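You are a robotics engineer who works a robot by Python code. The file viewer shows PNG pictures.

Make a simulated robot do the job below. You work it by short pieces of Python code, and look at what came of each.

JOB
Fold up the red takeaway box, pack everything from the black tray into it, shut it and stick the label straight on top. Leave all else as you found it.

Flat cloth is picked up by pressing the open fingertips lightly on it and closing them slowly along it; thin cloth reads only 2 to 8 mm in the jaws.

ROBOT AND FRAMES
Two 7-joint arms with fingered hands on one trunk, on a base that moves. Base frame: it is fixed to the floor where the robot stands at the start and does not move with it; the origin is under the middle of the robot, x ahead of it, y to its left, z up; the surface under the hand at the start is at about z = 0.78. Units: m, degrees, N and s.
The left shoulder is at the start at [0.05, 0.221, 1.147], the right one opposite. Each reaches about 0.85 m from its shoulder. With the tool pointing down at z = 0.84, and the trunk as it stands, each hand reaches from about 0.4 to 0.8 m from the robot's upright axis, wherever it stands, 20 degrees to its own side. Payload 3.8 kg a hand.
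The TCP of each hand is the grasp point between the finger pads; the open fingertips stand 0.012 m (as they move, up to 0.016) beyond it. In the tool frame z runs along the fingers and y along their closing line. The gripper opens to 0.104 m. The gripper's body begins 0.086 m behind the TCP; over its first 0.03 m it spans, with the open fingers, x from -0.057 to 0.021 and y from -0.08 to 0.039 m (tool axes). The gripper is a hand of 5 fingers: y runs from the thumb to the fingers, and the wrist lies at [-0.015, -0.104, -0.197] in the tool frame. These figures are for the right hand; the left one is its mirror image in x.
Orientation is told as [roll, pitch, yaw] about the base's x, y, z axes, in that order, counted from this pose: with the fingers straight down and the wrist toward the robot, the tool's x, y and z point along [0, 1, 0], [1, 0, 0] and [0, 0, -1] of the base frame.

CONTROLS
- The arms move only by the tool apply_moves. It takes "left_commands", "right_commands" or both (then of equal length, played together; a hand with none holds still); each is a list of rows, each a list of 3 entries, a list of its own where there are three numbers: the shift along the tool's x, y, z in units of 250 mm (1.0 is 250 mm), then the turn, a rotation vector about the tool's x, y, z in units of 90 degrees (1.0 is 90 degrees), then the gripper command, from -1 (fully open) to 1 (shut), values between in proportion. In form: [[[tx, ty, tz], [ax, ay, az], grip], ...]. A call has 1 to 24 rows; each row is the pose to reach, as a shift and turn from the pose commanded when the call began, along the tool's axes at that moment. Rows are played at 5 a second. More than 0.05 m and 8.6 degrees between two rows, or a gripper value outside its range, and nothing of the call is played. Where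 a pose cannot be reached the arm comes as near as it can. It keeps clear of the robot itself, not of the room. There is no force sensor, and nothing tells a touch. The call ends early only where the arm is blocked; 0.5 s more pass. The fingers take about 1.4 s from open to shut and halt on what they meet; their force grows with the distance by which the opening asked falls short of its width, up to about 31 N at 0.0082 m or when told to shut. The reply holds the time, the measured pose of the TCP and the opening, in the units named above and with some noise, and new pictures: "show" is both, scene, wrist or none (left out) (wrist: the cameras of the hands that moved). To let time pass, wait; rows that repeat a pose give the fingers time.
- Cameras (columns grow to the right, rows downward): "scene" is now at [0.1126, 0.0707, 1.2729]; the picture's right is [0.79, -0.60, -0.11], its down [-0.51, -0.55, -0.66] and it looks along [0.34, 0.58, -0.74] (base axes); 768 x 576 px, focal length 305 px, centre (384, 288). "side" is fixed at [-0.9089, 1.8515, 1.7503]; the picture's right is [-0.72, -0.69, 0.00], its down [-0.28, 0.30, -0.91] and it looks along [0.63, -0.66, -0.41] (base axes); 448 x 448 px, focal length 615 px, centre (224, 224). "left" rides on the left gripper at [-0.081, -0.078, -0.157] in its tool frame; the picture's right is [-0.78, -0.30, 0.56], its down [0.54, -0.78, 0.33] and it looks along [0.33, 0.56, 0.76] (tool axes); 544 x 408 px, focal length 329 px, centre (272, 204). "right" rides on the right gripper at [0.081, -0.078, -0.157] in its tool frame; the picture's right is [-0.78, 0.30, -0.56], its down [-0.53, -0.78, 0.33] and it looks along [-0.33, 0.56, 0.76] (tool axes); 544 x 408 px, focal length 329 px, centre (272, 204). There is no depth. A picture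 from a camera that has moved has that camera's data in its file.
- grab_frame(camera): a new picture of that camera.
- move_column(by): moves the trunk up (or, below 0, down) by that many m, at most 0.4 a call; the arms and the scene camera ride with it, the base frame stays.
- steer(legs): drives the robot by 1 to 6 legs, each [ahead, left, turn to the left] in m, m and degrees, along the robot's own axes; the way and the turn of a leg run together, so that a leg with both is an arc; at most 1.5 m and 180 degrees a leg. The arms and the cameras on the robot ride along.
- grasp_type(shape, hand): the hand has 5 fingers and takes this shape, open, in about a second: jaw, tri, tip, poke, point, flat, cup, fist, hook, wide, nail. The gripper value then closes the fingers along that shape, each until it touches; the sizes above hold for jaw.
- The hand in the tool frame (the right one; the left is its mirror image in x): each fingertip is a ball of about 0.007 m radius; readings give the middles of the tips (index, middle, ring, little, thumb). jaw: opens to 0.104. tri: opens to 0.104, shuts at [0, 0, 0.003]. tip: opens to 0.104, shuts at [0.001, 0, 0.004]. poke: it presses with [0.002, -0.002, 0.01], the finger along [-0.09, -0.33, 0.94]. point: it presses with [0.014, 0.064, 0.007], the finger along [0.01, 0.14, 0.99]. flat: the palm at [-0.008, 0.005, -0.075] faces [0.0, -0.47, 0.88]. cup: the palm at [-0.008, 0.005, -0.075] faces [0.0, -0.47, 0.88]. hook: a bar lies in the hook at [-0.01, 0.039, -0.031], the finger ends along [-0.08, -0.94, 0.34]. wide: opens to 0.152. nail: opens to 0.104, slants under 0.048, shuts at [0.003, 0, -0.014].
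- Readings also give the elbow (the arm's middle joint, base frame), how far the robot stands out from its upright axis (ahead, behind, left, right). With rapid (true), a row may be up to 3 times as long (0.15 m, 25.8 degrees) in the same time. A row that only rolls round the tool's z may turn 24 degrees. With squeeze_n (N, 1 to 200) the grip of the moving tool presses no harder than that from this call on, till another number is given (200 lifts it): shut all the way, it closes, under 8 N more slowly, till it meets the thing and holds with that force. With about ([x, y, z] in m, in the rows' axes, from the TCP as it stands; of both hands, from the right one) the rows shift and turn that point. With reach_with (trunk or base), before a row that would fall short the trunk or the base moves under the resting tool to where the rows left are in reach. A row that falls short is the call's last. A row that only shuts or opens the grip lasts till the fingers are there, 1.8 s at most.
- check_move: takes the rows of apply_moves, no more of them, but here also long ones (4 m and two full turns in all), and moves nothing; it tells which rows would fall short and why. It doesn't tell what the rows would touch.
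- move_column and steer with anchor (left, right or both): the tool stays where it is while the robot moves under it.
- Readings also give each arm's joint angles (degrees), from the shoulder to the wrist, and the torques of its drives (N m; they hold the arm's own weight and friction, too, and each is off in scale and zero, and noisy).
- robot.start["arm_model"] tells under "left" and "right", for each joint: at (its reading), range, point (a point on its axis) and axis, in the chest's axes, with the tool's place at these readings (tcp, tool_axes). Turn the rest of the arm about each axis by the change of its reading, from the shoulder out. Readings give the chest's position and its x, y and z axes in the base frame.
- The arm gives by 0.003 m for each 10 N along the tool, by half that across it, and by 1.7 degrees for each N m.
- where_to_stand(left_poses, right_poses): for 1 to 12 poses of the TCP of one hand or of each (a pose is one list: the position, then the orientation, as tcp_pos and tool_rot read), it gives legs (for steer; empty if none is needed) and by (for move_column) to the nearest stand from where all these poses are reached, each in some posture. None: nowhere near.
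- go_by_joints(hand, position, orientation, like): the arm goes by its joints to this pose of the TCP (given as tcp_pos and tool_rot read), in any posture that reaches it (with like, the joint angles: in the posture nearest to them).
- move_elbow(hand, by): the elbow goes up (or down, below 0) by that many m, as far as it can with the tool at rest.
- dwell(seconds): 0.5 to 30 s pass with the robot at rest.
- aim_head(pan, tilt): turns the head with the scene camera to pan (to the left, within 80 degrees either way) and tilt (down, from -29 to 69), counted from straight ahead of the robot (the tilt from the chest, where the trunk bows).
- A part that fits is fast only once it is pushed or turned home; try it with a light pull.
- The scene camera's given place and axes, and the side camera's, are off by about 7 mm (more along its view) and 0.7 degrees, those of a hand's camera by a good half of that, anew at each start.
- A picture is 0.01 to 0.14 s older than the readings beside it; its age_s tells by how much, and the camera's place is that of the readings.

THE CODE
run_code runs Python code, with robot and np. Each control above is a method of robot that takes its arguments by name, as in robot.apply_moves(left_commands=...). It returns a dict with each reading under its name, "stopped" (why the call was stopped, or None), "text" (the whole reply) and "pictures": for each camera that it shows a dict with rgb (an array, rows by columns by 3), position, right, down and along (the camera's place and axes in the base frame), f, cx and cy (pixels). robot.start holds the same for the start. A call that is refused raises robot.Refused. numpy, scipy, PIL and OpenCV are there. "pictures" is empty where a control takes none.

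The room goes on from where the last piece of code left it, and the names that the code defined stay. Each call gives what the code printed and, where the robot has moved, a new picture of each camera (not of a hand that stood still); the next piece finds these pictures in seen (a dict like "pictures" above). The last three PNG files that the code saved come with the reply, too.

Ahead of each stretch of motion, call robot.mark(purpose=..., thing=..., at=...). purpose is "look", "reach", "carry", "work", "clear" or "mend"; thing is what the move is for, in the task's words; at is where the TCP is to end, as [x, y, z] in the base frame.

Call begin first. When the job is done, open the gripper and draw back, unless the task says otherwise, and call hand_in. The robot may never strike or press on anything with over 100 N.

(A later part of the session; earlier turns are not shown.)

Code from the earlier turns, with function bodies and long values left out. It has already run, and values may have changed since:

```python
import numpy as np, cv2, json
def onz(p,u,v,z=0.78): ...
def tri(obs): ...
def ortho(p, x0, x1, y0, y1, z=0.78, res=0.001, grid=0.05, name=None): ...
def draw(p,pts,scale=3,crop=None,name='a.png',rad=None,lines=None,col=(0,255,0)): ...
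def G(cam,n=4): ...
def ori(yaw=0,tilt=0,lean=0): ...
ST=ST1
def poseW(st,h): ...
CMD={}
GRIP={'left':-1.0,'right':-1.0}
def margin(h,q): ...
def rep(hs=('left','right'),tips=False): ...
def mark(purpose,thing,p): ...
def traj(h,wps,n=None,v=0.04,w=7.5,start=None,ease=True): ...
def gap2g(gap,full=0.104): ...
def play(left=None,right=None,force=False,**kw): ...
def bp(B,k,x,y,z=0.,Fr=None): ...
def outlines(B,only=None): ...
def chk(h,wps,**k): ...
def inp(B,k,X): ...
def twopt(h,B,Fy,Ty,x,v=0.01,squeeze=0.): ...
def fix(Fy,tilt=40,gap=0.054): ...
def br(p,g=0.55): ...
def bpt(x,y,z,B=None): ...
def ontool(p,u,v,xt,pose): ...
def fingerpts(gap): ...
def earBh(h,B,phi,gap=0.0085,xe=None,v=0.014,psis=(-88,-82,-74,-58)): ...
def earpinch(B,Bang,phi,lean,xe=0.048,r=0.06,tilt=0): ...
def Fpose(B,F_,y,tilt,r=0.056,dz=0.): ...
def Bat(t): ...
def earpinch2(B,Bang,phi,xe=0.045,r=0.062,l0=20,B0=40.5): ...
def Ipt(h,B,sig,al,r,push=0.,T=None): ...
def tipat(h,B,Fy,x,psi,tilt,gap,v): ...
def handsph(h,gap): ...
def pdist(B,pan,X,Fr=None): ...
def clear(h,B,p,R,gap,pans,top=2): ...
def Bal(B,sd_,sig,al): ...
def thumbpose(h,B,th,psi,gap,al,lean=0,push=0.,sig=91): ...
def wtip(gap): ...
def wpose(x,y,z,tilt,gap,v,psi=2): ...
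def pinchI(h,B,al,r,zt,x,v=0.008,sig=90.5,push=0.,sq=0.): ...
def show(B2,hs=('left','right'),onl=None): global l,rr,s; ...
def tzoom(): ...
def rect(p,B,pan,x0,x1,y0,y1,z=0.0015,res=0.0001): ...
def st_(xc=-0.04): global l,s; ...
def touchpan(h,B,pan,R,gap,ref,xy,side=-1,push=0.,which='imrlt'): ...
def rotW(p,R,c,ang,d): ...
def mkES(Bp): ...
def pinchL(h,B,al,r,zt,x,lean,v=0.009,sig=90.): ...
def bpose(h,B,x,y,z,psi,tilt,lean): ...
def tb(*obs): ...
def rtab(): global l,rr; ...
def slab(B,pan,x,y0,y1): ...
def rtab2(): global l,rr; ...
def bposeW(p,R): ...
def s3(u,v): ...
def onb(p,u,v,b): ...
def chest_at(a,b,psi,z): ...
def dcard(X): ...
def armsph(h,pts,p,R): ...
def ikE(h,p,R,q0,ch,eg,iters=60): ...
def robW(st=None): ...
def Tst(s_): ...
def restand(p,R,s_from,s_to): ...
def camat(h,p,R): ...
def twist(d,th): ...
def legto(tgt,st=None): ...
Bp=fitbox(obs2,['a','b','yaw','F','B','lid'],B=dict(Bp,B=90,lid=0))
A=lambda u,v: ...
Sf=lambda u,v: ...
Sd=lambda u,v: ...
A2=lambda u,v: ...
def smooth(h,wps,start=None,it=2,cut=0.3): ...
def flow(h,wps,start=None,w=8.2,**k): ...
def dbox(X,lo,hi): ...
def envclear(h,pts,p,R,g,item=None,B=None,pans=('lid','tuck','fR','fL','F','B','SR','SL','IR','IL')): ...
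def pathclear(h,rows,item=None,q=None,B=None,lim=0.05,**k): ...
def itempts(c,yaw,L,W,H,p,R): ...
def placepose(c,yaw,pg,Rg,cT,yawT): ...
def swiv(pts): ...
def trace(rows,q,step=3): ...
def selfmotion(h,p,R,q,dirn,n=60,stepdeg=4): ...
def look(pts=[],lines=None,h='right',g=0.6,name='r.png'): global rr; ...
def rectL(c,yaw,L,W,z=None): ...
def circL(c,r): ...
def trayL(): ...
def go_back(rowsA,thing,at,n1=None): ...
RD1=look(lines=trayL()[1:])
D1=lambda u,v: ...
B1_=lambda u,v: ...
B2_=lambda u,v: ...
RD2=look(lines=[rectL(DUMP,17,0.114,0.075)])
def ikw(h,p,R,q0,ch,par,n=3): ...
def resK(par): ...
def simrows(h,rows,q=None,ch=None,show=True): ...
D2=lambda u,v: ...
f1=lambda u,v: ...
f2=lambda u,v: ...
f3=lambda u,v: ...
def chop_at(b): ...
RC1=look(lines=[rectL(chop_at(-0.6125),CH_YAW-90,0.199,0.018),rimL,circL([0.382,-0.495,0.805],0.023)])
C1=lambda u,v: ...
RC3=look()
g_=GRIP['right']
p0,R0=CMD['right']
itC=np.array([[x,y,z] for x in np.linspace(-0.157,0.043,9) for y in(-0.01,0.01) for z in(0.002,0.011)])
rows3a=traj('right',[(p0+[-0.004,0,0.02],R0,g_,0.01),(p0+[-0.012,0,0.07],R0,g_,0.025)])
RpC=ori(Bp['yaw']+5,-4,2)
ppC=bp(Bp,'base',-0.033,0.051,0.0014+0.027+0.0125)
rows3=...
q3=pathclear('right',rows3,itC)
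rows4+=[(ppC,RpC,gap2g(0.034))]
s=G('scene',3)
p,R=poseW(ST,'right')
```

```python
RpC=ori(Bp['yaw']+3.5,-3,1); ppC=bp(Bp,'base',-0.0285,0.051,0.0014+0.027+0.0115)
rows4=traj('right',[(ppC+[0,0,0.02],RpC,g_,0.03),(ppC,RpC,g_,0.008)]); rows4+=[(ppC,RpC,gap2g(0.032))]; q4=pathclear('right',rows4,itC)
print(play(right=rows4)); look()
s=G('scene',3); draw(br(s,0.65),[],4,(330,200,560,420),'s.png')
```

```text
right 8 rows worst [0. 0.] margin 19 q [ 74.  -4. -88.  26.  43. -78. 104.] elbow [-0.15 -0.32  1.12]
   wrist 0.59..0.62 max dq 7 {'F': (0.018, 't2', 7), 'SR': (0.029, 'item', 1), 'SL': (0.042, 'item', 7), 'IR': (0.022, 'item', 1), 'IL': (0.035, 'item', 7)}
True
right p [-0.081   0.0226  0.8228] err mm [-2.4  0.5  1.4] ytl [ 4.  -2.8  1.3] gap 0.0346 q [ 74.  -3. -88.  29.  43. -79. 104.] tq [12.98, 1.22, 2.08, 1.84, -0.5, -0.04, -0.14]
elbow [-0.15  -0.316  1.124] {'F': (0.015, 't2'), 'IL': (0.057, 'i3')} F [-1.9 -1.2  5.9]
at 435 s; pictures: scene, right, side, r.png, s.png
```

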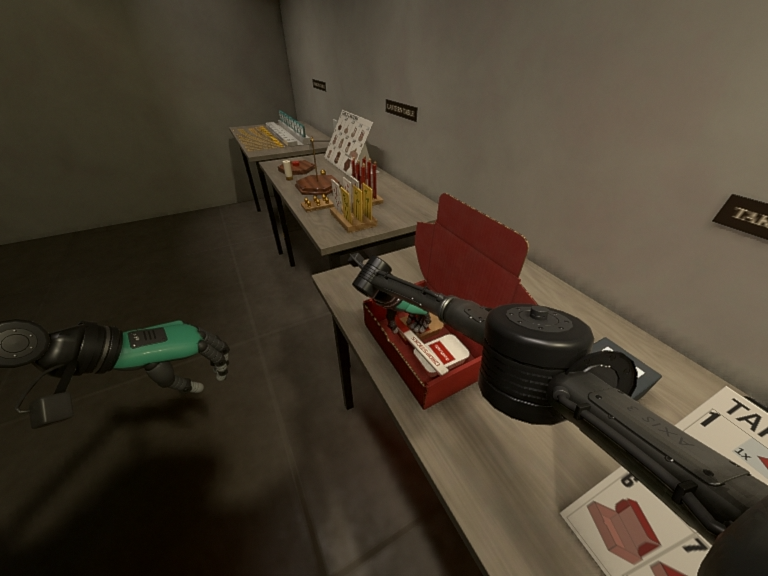

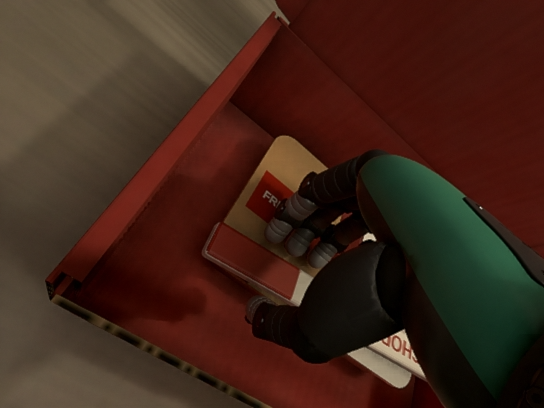

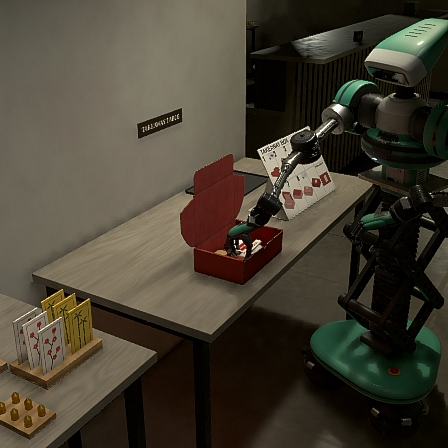

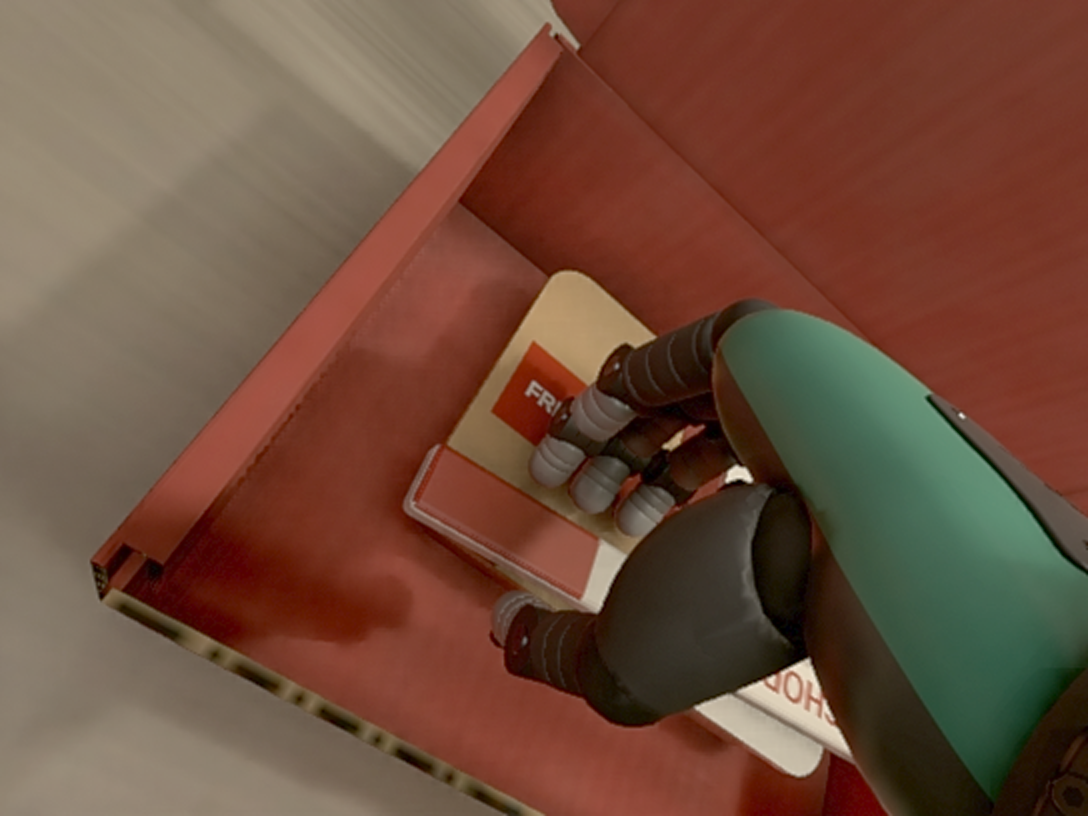

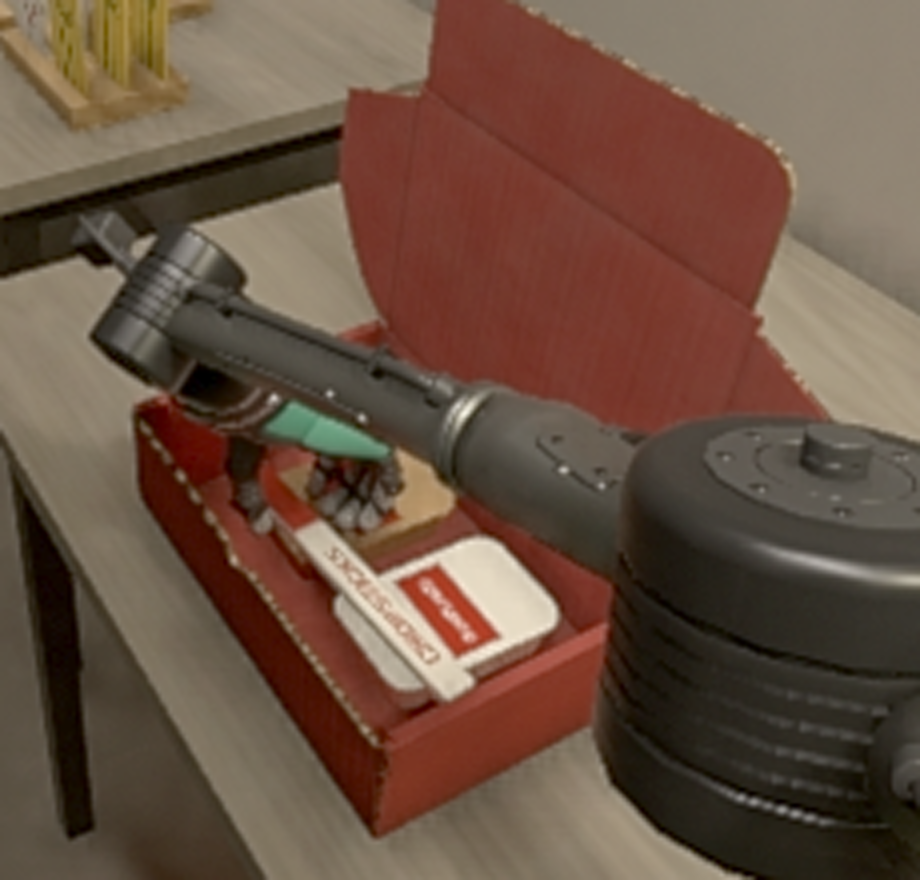

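```python
def cc(p): return dict(p,cx=p['cx']+2,cy=p['cy']-5)
def T2(*o): 
    X,e=tri([(cc(p),u,v) for p,u,v in o]); return X.round(4),np.abs(e).max()
C3=lambda u,v:(RC3,u/2,v/2)
print('chil',T2(C3(258,616),C1(159,614),B1_(469,299),B2_(581,227),A2(431,370),A(361,299)))
print('chil',T2(C3(258,616),B2_(581,227)))
print('soy',T2(D1(264,306),D2(338,215),A(1090,610)))
for nm,o in dict(wBL=[B1_(343,268),B2_(437,182),A2(311,471),A(230,405)],wBR=[B1_(366,371),B2_(470,305),A2(436,533),A(364,487)],wFL=[B1_(113,259),B2_(175,143),A2(183,673),A(95,628)],wFR=[B1_(136,387),B2_(205,308),A2(316,734),A(239,704)]).items(): print(nm,T2(*o))
for z in (0.803,0.806,0.809): print(z,onz(cc(RC3),129,308,z).round(4),onz(cc(RC1),79.5,307,z).round(4),onz(cc(RD2),169,107.5,z).round(4),onz(cc(RD1),132,153,z).round(4))
```

```text
chil (array([ 0.3798, -0.4968,  0.8006]), np.float64(6.1))
chil (array([ 0.3818, -0.4979,  0.8018]), np.float64(3.3))
soy (array([ 0.4273, -0.7803,  0.7817]), np.float64(2.2))
wBL (array([ 0.3276, -0.4787,  0.7942]), np.float64(4.6))
wBR (array([ 0.323, -0.522,  0.799]), np.float64(3.5))
wFL (array([ 0.251 , -0.4743,  0.7919]), np.float64(12.1))
wFR (array([ 0.2471, -0.5176,  0.7976]), np.float64(10.5))
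0.803 [ 0.3809 -0.4967  0.803 ] [ 0.383 -0.497  0.803] [ 0.4224 -0.7668  0.803 ] [ 0.4237 -0.7679  0.803 ]
0.806 [ 0.3805 -0.4963  0.806 ] [ 0.3826 -0.497   0.806 ] [ 0.4217 -0.7646  0.806 ] [ 0.4231 -0.7663  0.806 ]
0.809 [ 0.38   -0.4959  0.809 ] [ 0.3822 -0.4969  0.809 ] [ 0.4209 -0.7624  0.809 ] [ 0.4225 -0.7648  0.809 ]
at 435 s; pictures: none, as the robot has not moved
```

```python
CHIL=np.array([0.3812,-0.4958,0.806]); SOY=np.array([0.4225,-0.766,0.806])
RgP=ori(0,0,-3); pgP=np.array([CHIL[0],CHIL[1],0.7995])+0.0025*RgP[:,0]*[1,1,0]; gP=gap2g(0.058)
p0,R0=CMD['right']
rowsA=flow('right',[(p0+[0,-0.003,0.11],R0,None,0.035),((-0.085,-0.06,1.04),ori(25,0,0)),((-0.03,-0.24,1.12),ori(48,0,0)),((0.17,-0.33,1.115),ori(30,0,0),gP),((0.33,-0.46,1.01),ori(10,0,0)),(pgP+[-0.005,0,0.10],RgP),(pgP+[0,0,0.05],RgP,gP,0.03)])
qa=pathclear('right',rowsA); rowsB=traj('right',[(pgP,RgP,gP,0.02)],start=rowsA[-1]); qb=pathclear('right',rowsB,q=qa,lim=0.07)
```

```text
right 26 rows worst [0. 0.] margin 13 q [  75.   91. -102.   74.   57.  -43.   73.] elbow [ 0.06 -0.68  1.21]
   wrist 0.32..0.61 max dq 13 {'tuck': (0.034, 'r2', 8), 'F': (0.025, 't2', 0)}
right 4 rows worst [0. 0.] margin 41 q [  70.   85. -106.   67.   57.  -36.   79.] elbow [ 0.06 -0.66  1.19]
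   wrist 0.54..0.55 max dq 2 {'card': (0.055, 'arm11', 3), 'wall': (0.065, 'r2', 0)}
at 435 s; pictures: none, as the robot has not moved
```

```python
print(go_back(rowsA,'chilli pot',pgP,n1=3))
RP1=G('right',4); rep(['right'],False)
WIPE=np.array([0.2915,-0.496,0.794])
draw(br(cc(RP1),0.6),[],2,None,'r.png',lines=[circL(CHIL,0.0225),rectL(WIPE,-2.3,0.08,0.044)])
s=G('scene',3); draw(br(s,0.65),[],5,(350,250,550,420),'s.png')
```

```text
True
right p [ 0.3809 -0.4948  0.8486] err mm [-0.3 -1.5 -0.9] ytl [ 0.5 -0.1 -2.8] gap 0.0568 q [  74.   91. -102.   74.   58.  -42.   73.] tq [5.05, 7.92, 6.76, 0.39, -0.39, 0.24, -0.16]
at 441 s; pictures: scene, right, side, r.png, s.png
```

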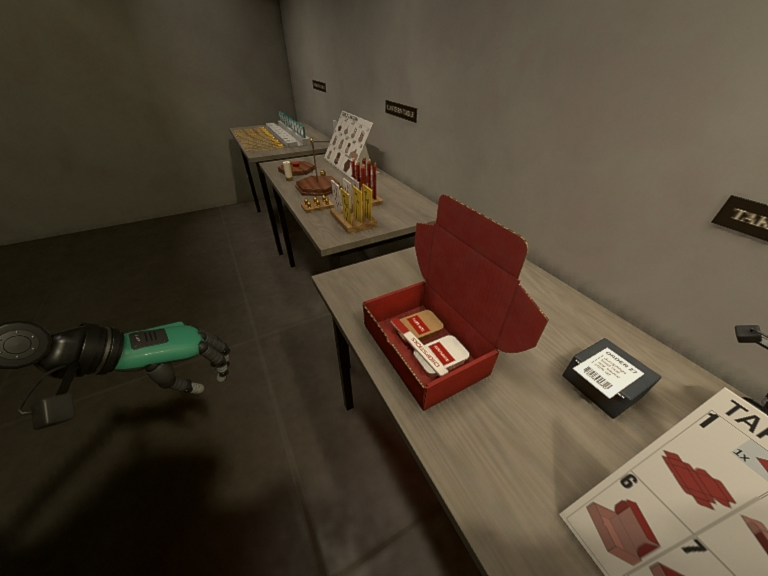

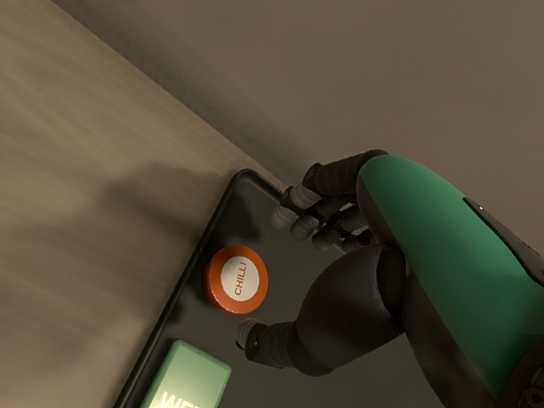

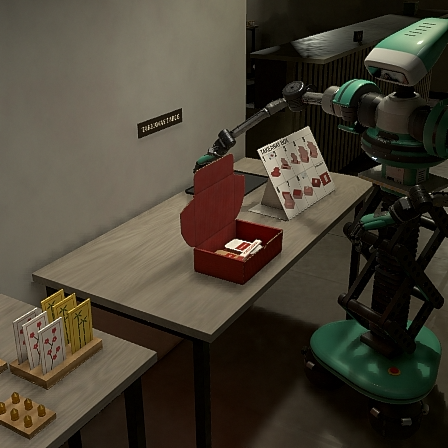

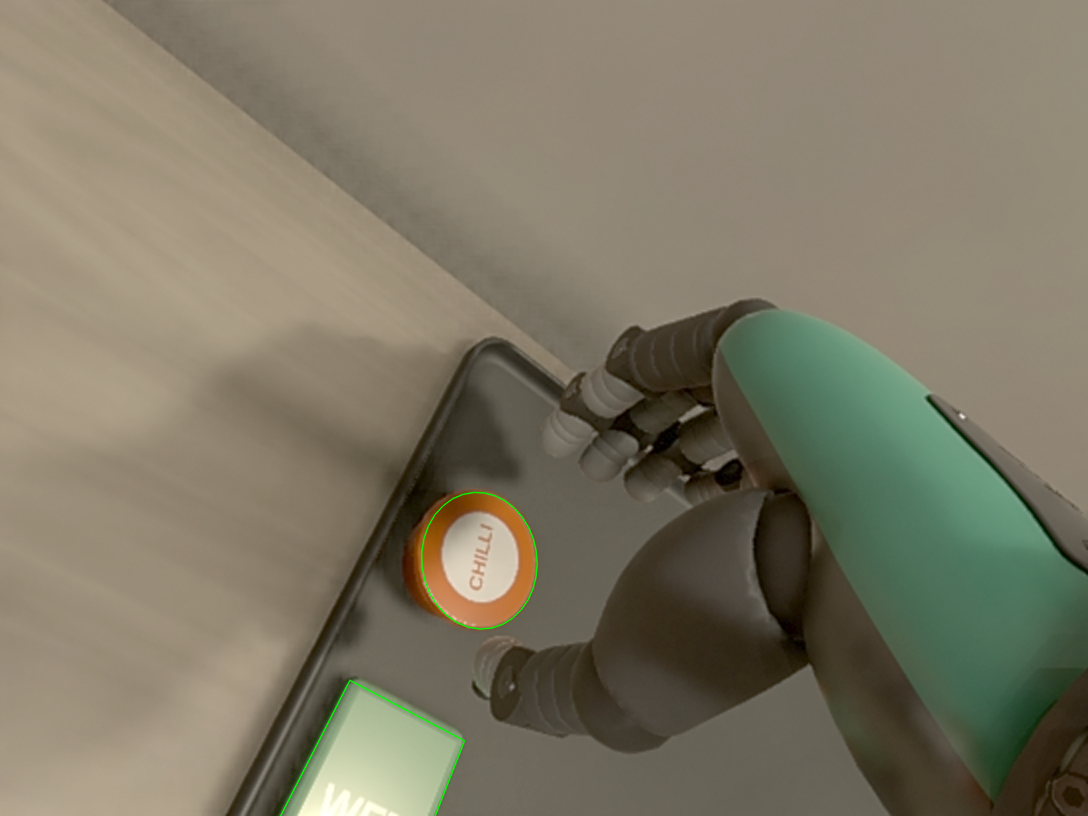

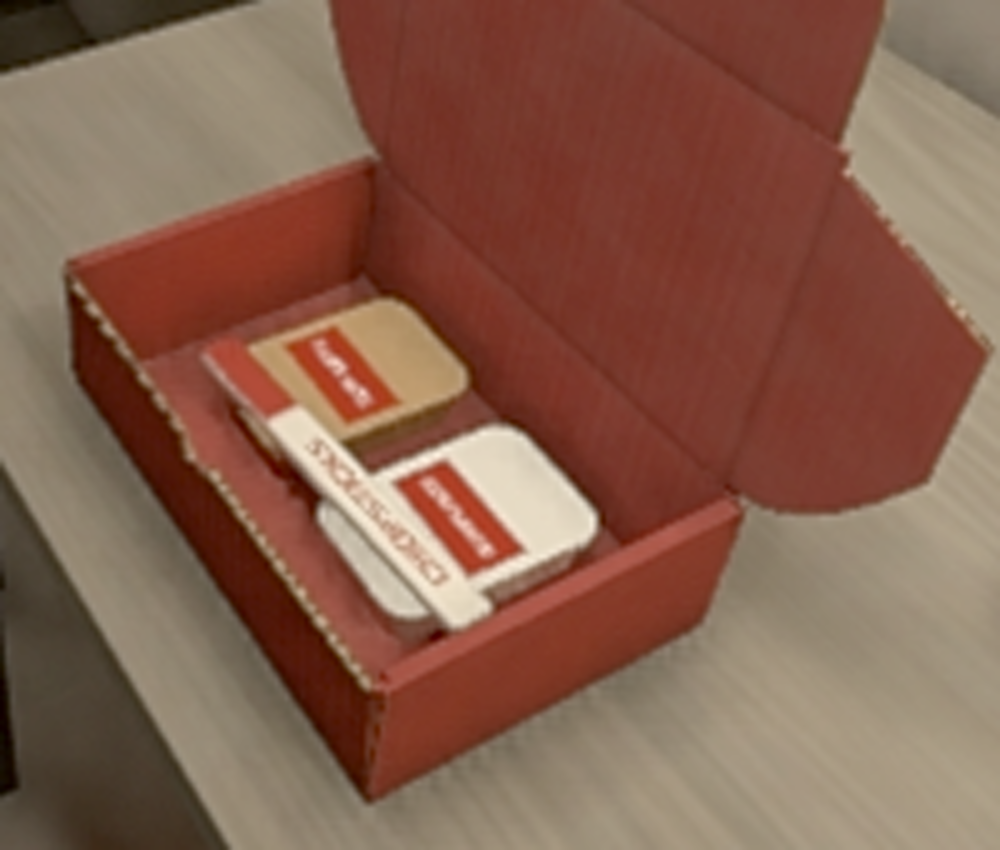

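```python
for uv in ((447,630),(494,608),(200,352),(238,338)): print(inp(Bp,'base',onz(s,350+uv[0]/5,250+uv[1]/5,0.82)).round(3))
rowsB=traj('right',[(pgP+[0.0007,0,0],RgP,gP,0.02)]); rowsB+=[(rowsB[-1][0],RgP,gap2g(0.030))]
print(play(right=rowsB,squeeze_n=10)); look(); print(ST['right_fingertips'])
g_=GRIP['right']; p0,R0=CMD['right']
itP=np.array([[0.023*np.cos(t)-0.0025,0.023*np.sin(t),z] for t in np.linspace(0,6.28,9) for z in(-0.006,0.015)])
for yw in (50,65,80):
    RpP=ori(yw,0,-3); ppP=bp(Bp,'base',0.022,-0.052,0.0014+0.0265+0.0148)+0.0025*RpP[:,0]*[1,1,0]
    rows3=flow('right',[(p0+[0,0,0.08],R0,g_,0.025),((0.31,-0.45,1.02),ori(15,0,-3)),((0.16,-0.33,1.125),ori(35,0,-3)),((-0.04,-0.25,1.12),ori(52,0,-3)),((-0.065,-0.10,1.03),RpP),(ppP+[-0.01,0,0.09],RpP)])
    q3=pathclear('right',rows3,itP)
    rows4=traj('right',[(ppP+[0,0,0.02],RpP,g_,0.03),(ppP,RpP,g_,0.01)],start=rows3[-1]); rows4+=[(ppP,RpP,gap2g(0.058))]; q4=pathclear('right',rows4,itP,q=q3)
```

```text
[-0.033 -0.105  0.038]
[-0.009 -0.105  0.038]
[-0.044  0.09   0.038]
[-0.022  0.089  0.038]
True
right p [ 0.383  -0.4927  0.798 ] err mm [ 1.1  0.6 -1.5] ytl [ 0.5 -0.1 -2.7] gap 0.0393 q [  68.   84. -105.   66.   58.  -35.   78.] tq [5.3, 8.83, 5.43, -0.23, -0.44, 0.22, -0.16]
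elbow [ 0.066 -0.656  1.193] {'card': (0.057, 'arm11')} F [ 0.8 -0.3 -1.1]
[[0.0062, 0.0267, 0.0037], [-0.0108, 0.0288, 0.0038], [-0.0269, 0.0222, -0.0004], [-0.0422, 0.0251, -0.0122], [-0.0003, -0.0248, 0.0022]]
right 22 rows worst [0. 0.] margin 12 q [ 77.  44. -86.  98.  40. -76.  76.] elbow [ 0.04 -0.46  1.16]
   wrist 0.31..0.55 max dq 8 {'lid': (0.01, 'l2', 21), 'tuck': (0.029, 'l2', 17), 'fR': (0.049, 'l0', 17)}
right 7 rows worst [0. 0.] margin 41 q [ 70.  41. -90.  89.  33. -66.  80.] elbow [ 0.02 -0.45  1.12]
   wrist 0.46..0.49 max dq 3 {'card': (0.035, 'arm7', 6), 'lid': (-0.008, 'l2', 6), 'B': (-0.007, 'l2', 6), 'SR': (0.042, 't2', 6), 'IR': (0.035, 't2', 6)}
right 22 rows worst [0. 0.] margin 12 q [ 76.  49. -85. 100.  43. -65.  61.] elbow [ 0.05 -0.48  1.16]
   wrist 0.31..0.55 max dq 8 {'lid': (0.014, 'l2', 21), 'tuck': (0.031, 'l2', 17)}
right 7 rows worst [0. 0.] margin 46 q [ 68.  45. -89.  90.  35. -55.  65.] elbow [ 0.03 -0.47  1.12]
   wrist 0.45..0.48 max dq 3 {'card': (0.028, 'arm7', 5), 'lid': (-0.002, 'l2', 6), 'tuck': (0.049, 'p2', 0), 'fR': (0.049, 'arm18', 6), 'B': (-0.002, 'l2', 6), 'SR': (0.034, 't2', 6), 'IR': (0.027, 't2', 6)}
right 22 rows worst [0. 0.] margin 12 q [ 75.  52. -84.  99.  50. -56.  43.] elbow [ 0.05 -0.49  1.16]
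   wrist 0.31..0.55 max dq 7 {'card': (0.048, 'arm7', 21), 'lid': (0.021, 'l2', 21), 'tuck': (0.031, 'l2', 16), 'fR': (0.047, 'arm18', 21)}
right 7 rows worst [0. 0.] margin 46 q [ 67.  48. -87.  90.  43. -45.  45.] elbow [ 0.04 -0.49  1.12]
   wrist 0.45..0.48 max dq 3 {'card': (0.025, 'arm7', 5), 'lid': (0.008, 'l2', 6), 'tuck': (0.037, 'arm18', 1), 'fR': (0.031, 'arm18', 6), 'B': (0.008, 'l2', 6), 'SR': (0.028, 't2', 6), 'IR': (0.021, 't2', 6)}
at 444 s; pictures: scene, right, side, r.png
```

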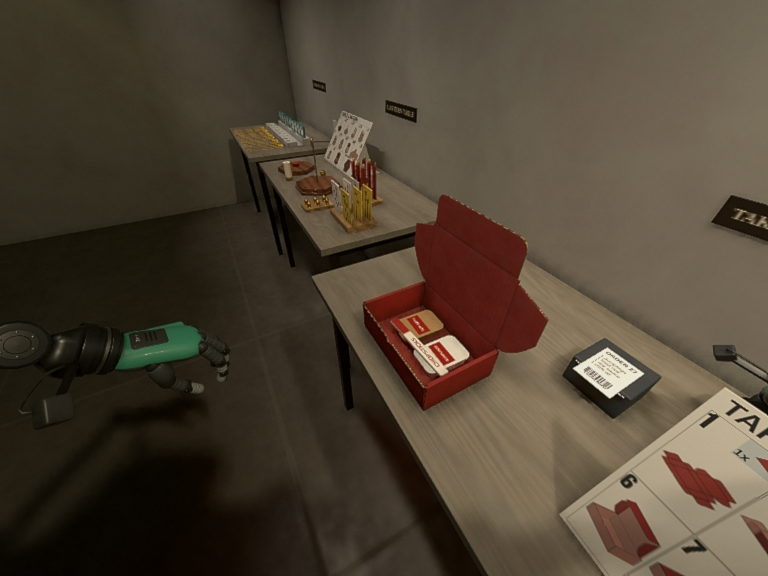

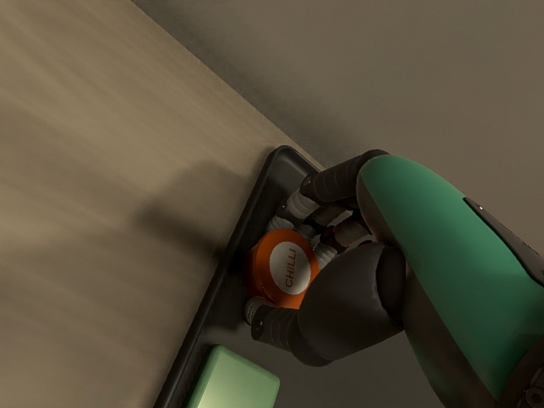

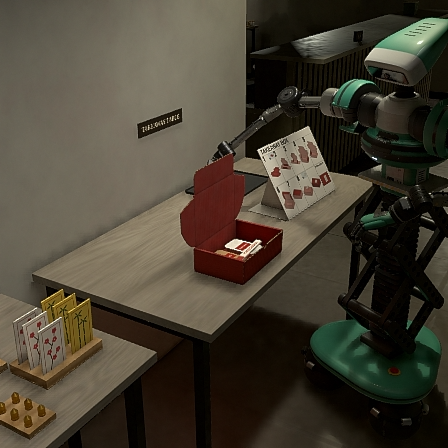

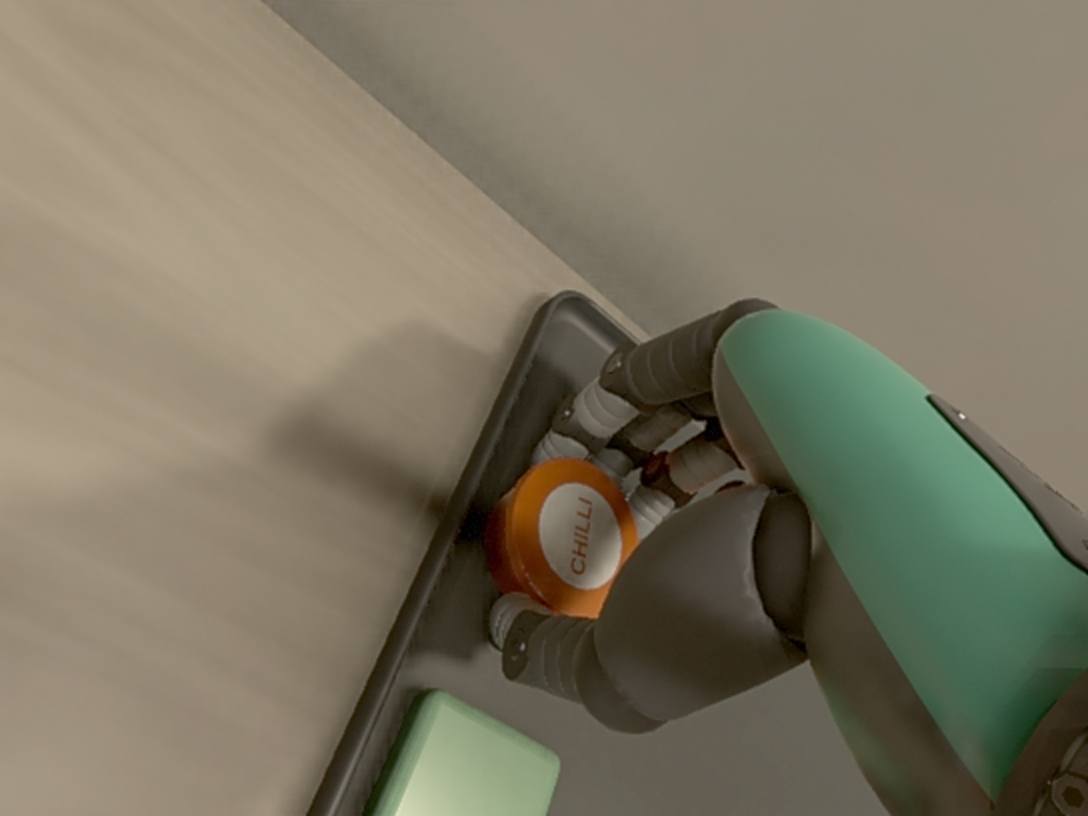

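```python
RpP=ori(88,0,-3); ppP=bp(Bp,'base',0.021,-0.050,0)+0.0025*RpP[:,0]*[1,1,0]; ppP[2]=0.8245
rows3=flow('right',[(p0+[0,0,0.08],R0,g_,0.025),((0.31,-0.45,1.02),ori(15,0,-3)),((0.16,-0.33,1.125),ori(38,0,-3)),((-0.04,-0.25,1.12),ori(60,0,-3)),((-0.068,-0.10,1.03),ori(82,0,-3)),(ppP+[-0.01,0,0.09],RpP)])
q3=pathclear('right',rows3,itP)
rows4=traj('right',[(ppP+[0,0,0.015],RpP,g_,0.03),(ppP,RpP,g_,0.008)],start=rows3[-1]); q4=pathclear('right',rows4+[(ppP,RpP,gap2g(0.058))],itP,q=q3)
mark('carry','chilli pot',ppP)
ok=play(right=rows3); print(ok,ST['right_finger_gap'])
if ok and ST['right_finger_gap']>0.035: print(play(right=rows4))
look(); s=G('scene',3); draw(br(s,0.65),[],5,(350,250,550,420),'s.png')
```

```text
right 22 rows worst [0. 0.] margin 12 q [ 75.  52. -84.  98.  56. -51.  32.] elbow [ 0.05 -0.5   1.16]
   wrist 0.31..0.55 max dq 7 {'card': (0.049, 'arm7', 21), 'lid': (0.026, 'l4', 21), 'tuck': (0.033, 'arm18', 21), 'fR': (0.038, 'arm18', 21)}
right 7 rows worst [0. 0.] margin 48 q [ 67.  48. -87.  88.  50. -41.  32.] elbow [ 0.04 -0.49  1.13]
   wrist 0.46..0.49 max dq 3 {'card': (0.026, 'arm7', 6), 'lid': (0.015, 'l4', 6), 'tuck': (0.029, 'arm18', 1), 'fR': (0.022, 'arm18', 6), 'B': (0.016, 'l2', 4), 'SR': (0.029, 't2', 6), 'IR': (0.022, 't2', 6)}
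True 0.0366
True
right p [-0.0307 -0.078   0.8225] err mm [ 0.4  0.6 -2. ] ytl [88.1  0.1 -3.2] gap 0.0352 q [ 70.  49. -90.  89.  50. -40.  34.] tq [11.88, 3.0, 7.83, 3.4, -0.29, 0.69, -0.08]
elbow [ 0.042 -0.487  1.13 ] {'card': (0.029, 'arm7'), 'lid': (0.015, 'l4'), 'tuck': (0.033, 'arm17'), 'fR': (0.022, 'arm18'), 'B': (0.016, 'l2'), 'SR': (0.035, 't2'), 'IR': (0.028, 't2')} F [ 0.6 -0.2 -0.1]
at 450 s; pictures: scene, right, side, r.png, s.png
```

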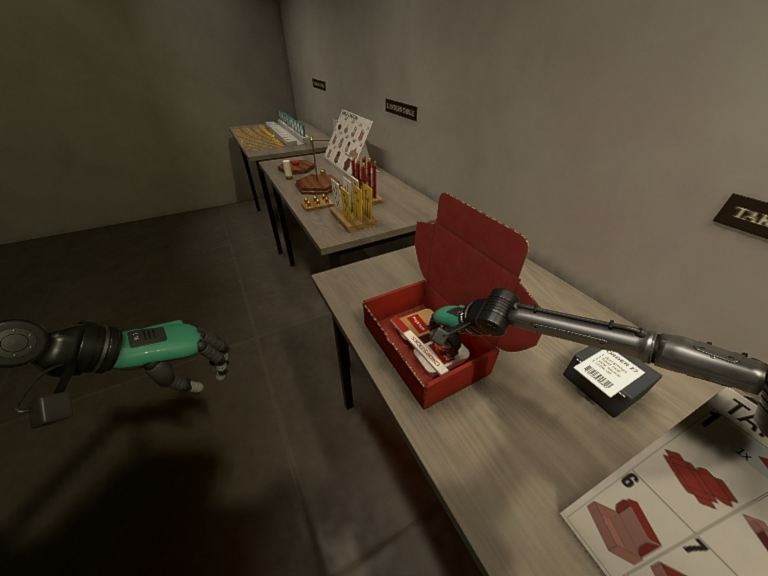

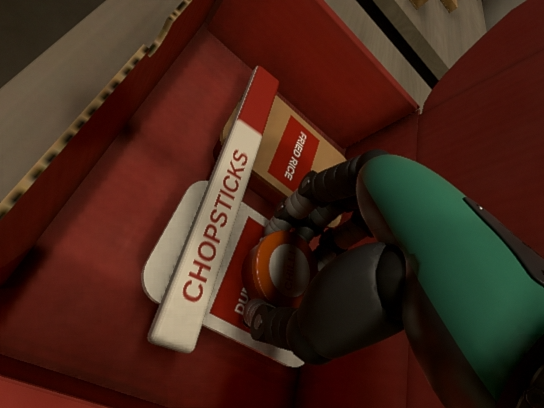

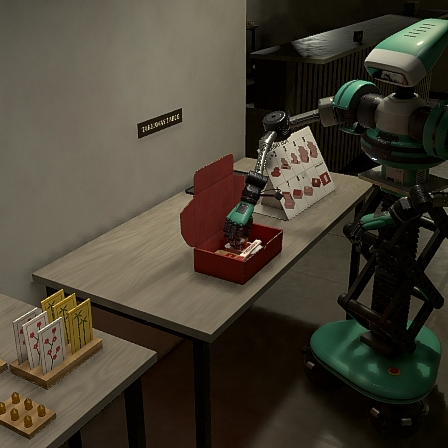

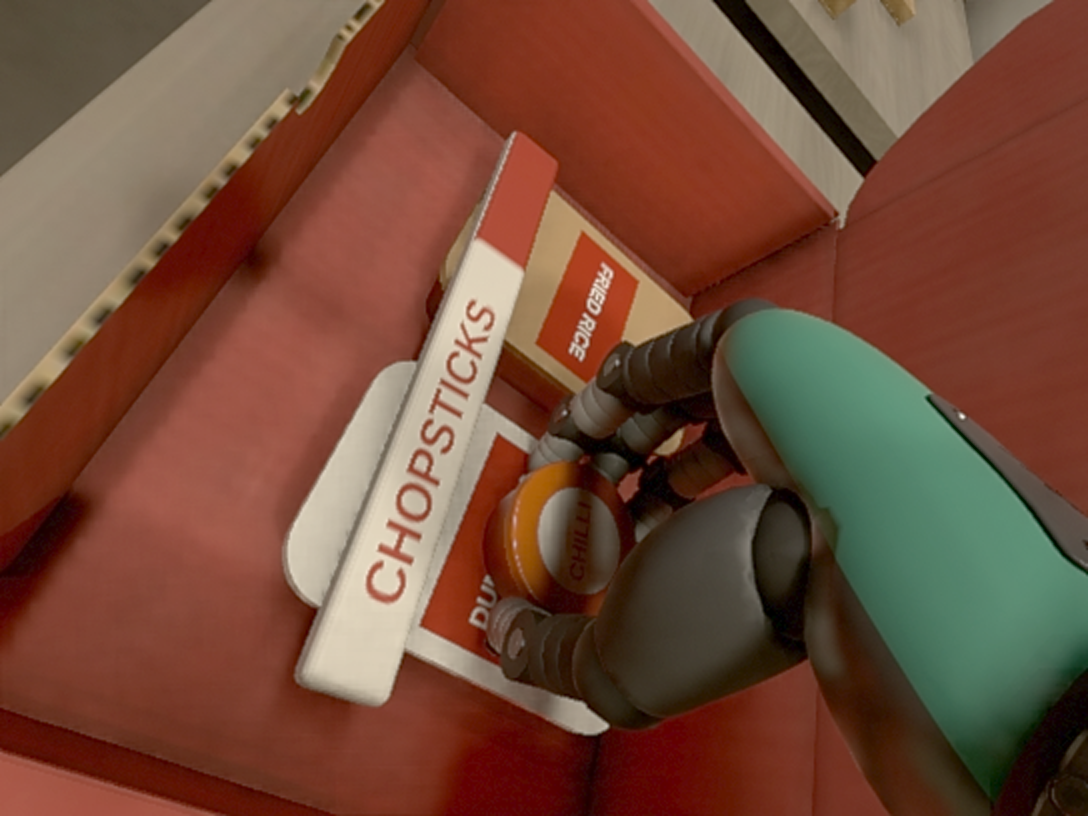

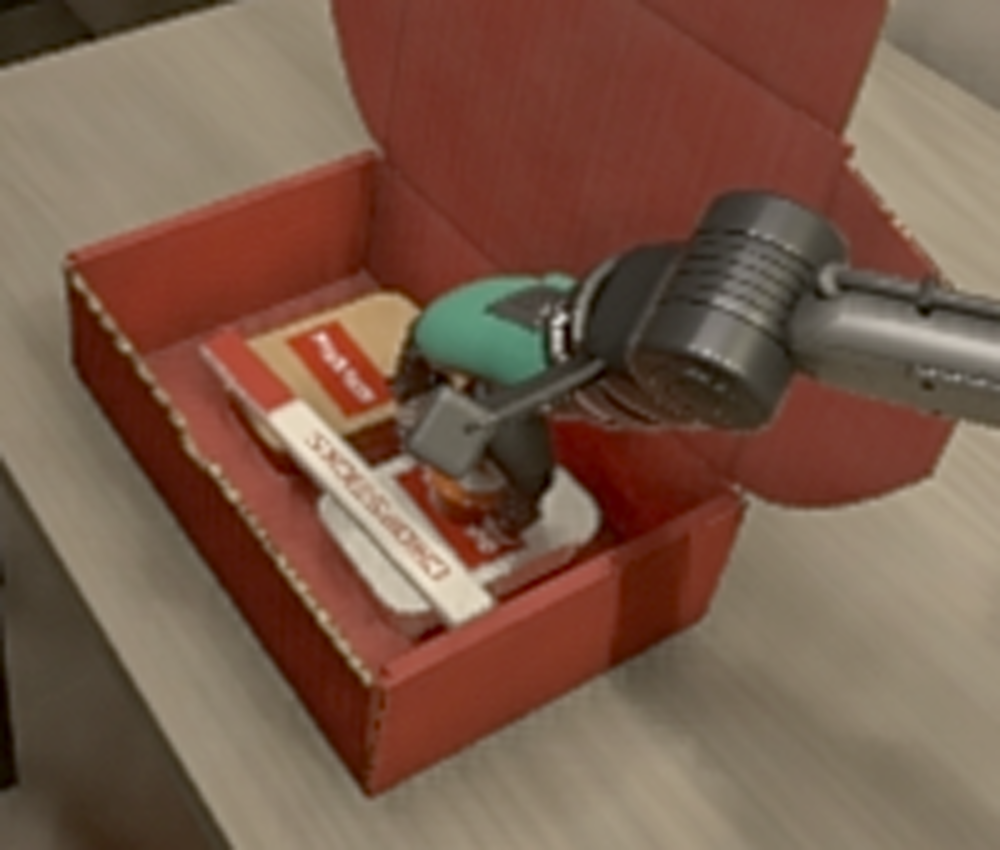

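```python
ppP[2]=0.8232
print(play(right=[(ppP,RpP,g_),(ppP,RpP,gap2g(0.058))])); look()
RgW=ori(-2.3,0,0); pgW=np.array([0.2955,-0.4945,0.7955]); gW=gap2g(0.089)
p0,R0=CMD['right']
rowsA=flow('right',[(p0+[-0.006,0,0.10],R0,None,0.035),((-0.07,-0.12,1.04),ori(75,0,-3)),((-0.03,-0.26,1.12),ori(52,0,-2)),((0.17,-0.34,1.115),ori(28,0,0),gW),((0.30,-0.46,1.02),ori(5,0,0)),(pgW+[0.003,0,0.10],RgW),(pgW+[0,0,0.05],RgW,gW,0.03)])
qa=pathclear('right',rowsA); rowsB=traj('right',[(pgW,RgW,gW,0.02)],start=rowsA[-1]); qb=pathclear('right',rowsB,q=qa,lim=0.07)
for q_,pts in selfmotion('right',pgW,RgW,qb,1)[:24:3]:
    c=envclear('right',pts,pgW,RgW,0); print('  ',q_.round(),pts[3].round(2),'m',round(margin('right',q_)),'card %.3f'%c['card'][0],c['card'][1])
```

```text
True
right p [-0.0309 -0.0778  0.8221] err mm [ 0.1  0.8 -1.1] ytl [88.1  0.1 -3.2] gap 0.0568 q [ 70.  49. -90.  89.  50. -40.  34.] tq [11.98, 3.26, 7.9, 3.46, -0.32, 0.69, -0.12]
elbow [ 0.043 -0.484  1.132] {'card': (0.028, 'arm7'), 'lid': (0.015, 'l4'), 'tuck': (0.034, 'arm17'), 'fR': (0.023, 'arm18'), 'B': (0.016, 'l2'), 'SR': (0.03, 't2'), 'IR': (0.023, 't2')} F [ 0.4 -0.  -0.4]
right 24 rows worst [0. 0.] margin 11 q [  79.  103. -108.   98.   43.  -49.   92.] elbow [ 0.03 -0.73  1.22]
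   wrist 0.30..0.48 max dq 8 {'card': (0.033, 'arm7', 0), 'lid': (0.016, 'l4', 0), 'tuck': (0.027, 'arm18', 1), 'fR': (0.023, 'arm18', 0), 'B': (0.019, 'l1', 0), 'SR': (0.033, 't2', 0), 'IR': (0.027, 't2', 0)}
right 4 rows worst [0. 0.] margin 33 q [  76.   96. -114.   92.   39.  -43.  101.] elbow [ 0.05 -0.71  1.21]
   wrist 0.46..0.47 max dq 3 {'card': (0.021, 'arm13', 3)}
   [  73.   96. -111.   92.   39.  -43.  102.] [ 0.05 -0.71  1.21] m 36 card 0.021 arm13
   [  64.   96. -103.   92.   39.  -43.  103.] [ 0.05 -0.7   1.21] m 44 card 0.022 arm13
   [ 56.  96. -95.  92.  39. -42. 104.] [ 0.05 -0.7   1.22] m 51 card 0.023 arm13
   [ 47.  96. -87.  92.  40. -42. 104.] [ 0.05 -0.7   1.22] m 51 card 0.024 arm13
   [ 38.  96. -79.  92.  40. -41. 105.] [ 0.05 -0.7   1.22] m 51 card 0.024 arm13
   [ 29.  96. -71.  92.  40. -41. 106.] [ 0.05 -0.69  1.23] m 51 card 0.025 arm13
   [ 20.  96. -63.  92.  40. -40. 107.] [ 0.06 -0.69  1.23] m 51 card 0.026 arm13
   [ 11.  97. -55.  92.  40. -39. 109.] [ 0.06 -0.69  1.23] m 50 card 0.027 arm13
at 452 s; pictures: scene, right, side, r.png
```

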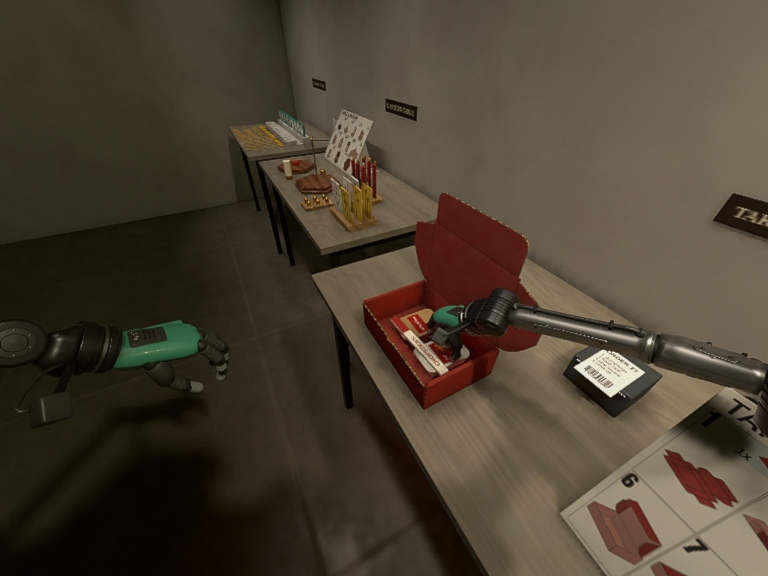

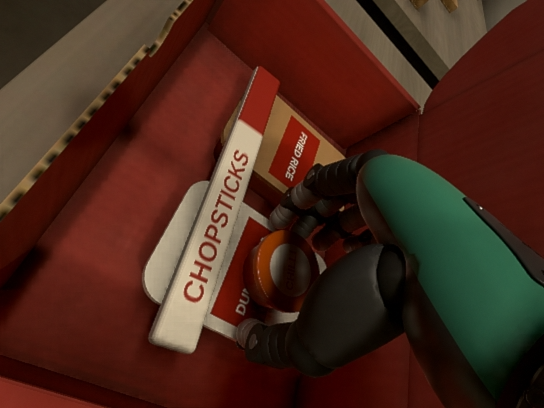

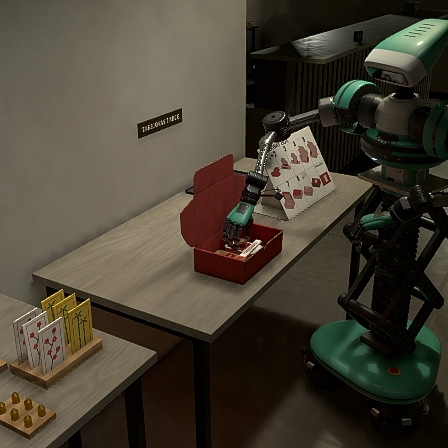

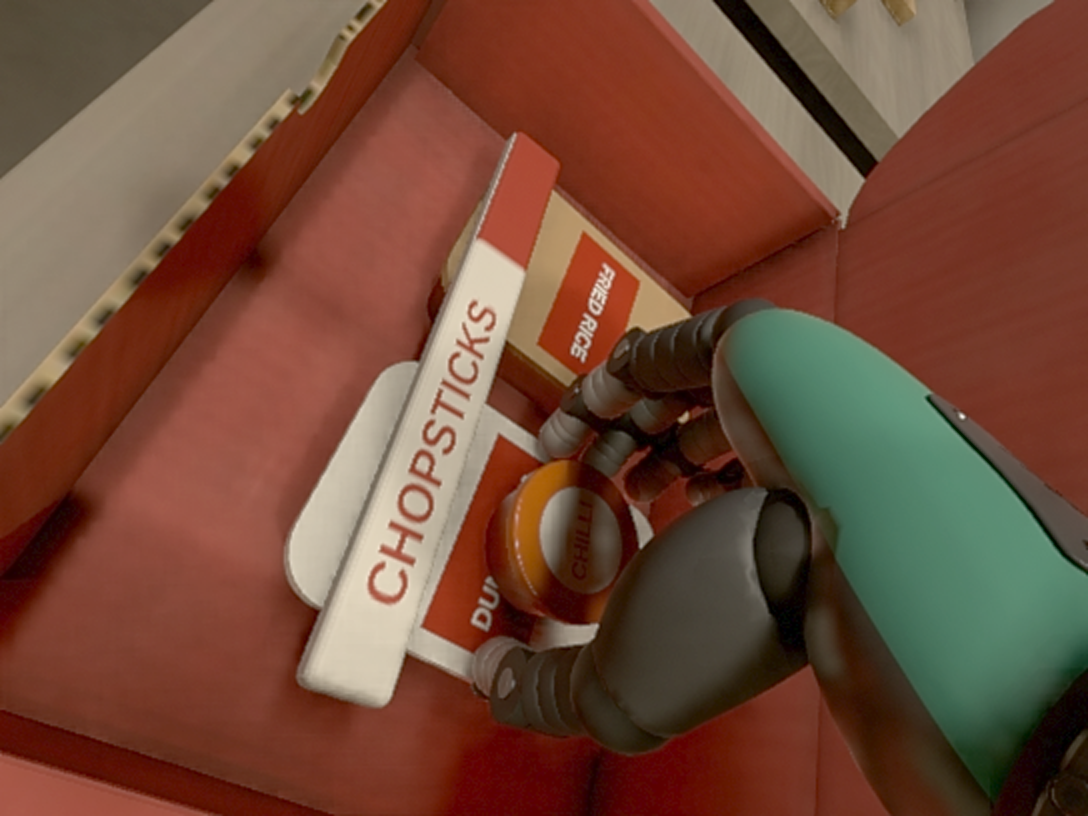

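```python
print(go_back(rowsA,'wet wipe',pgW,n1=0))
RW1=look(); draw(br(cc(RW1),0.6),[],2,None,'r.png',lines=[rectL(WIPE,-2.3,0.08,0.044)])
ortho(br(cc(RW1),0.6),0.21,0.36,-0.55,-0.44,z=0.793,res=0.00015,grid=0.01,name='l.png')
s=G('scene',3); draw(br(s,0.65),[],5,(350,250,550,420),'s.png')
```

```text
True
right p [ 0.2967 -0.4947  0.8432] err mm [ 1.2 -0.2 -2.3] ytl [-2.1  0.2 -0.1] gap 0.0872 q [  76.  102. -106.   98.   43.  -49.   93.] tq [2.27, 5.29, 6.62, 1.42, -0.62, 0.03, -0.13]
elbow [ 0.034 -0.732  1.221] {'card': (0.037, 'arm13')} F [ 0.  -0.4  0.3]
at 457 s; pictures: scene, right, side, r.png, l.png, s.png
```

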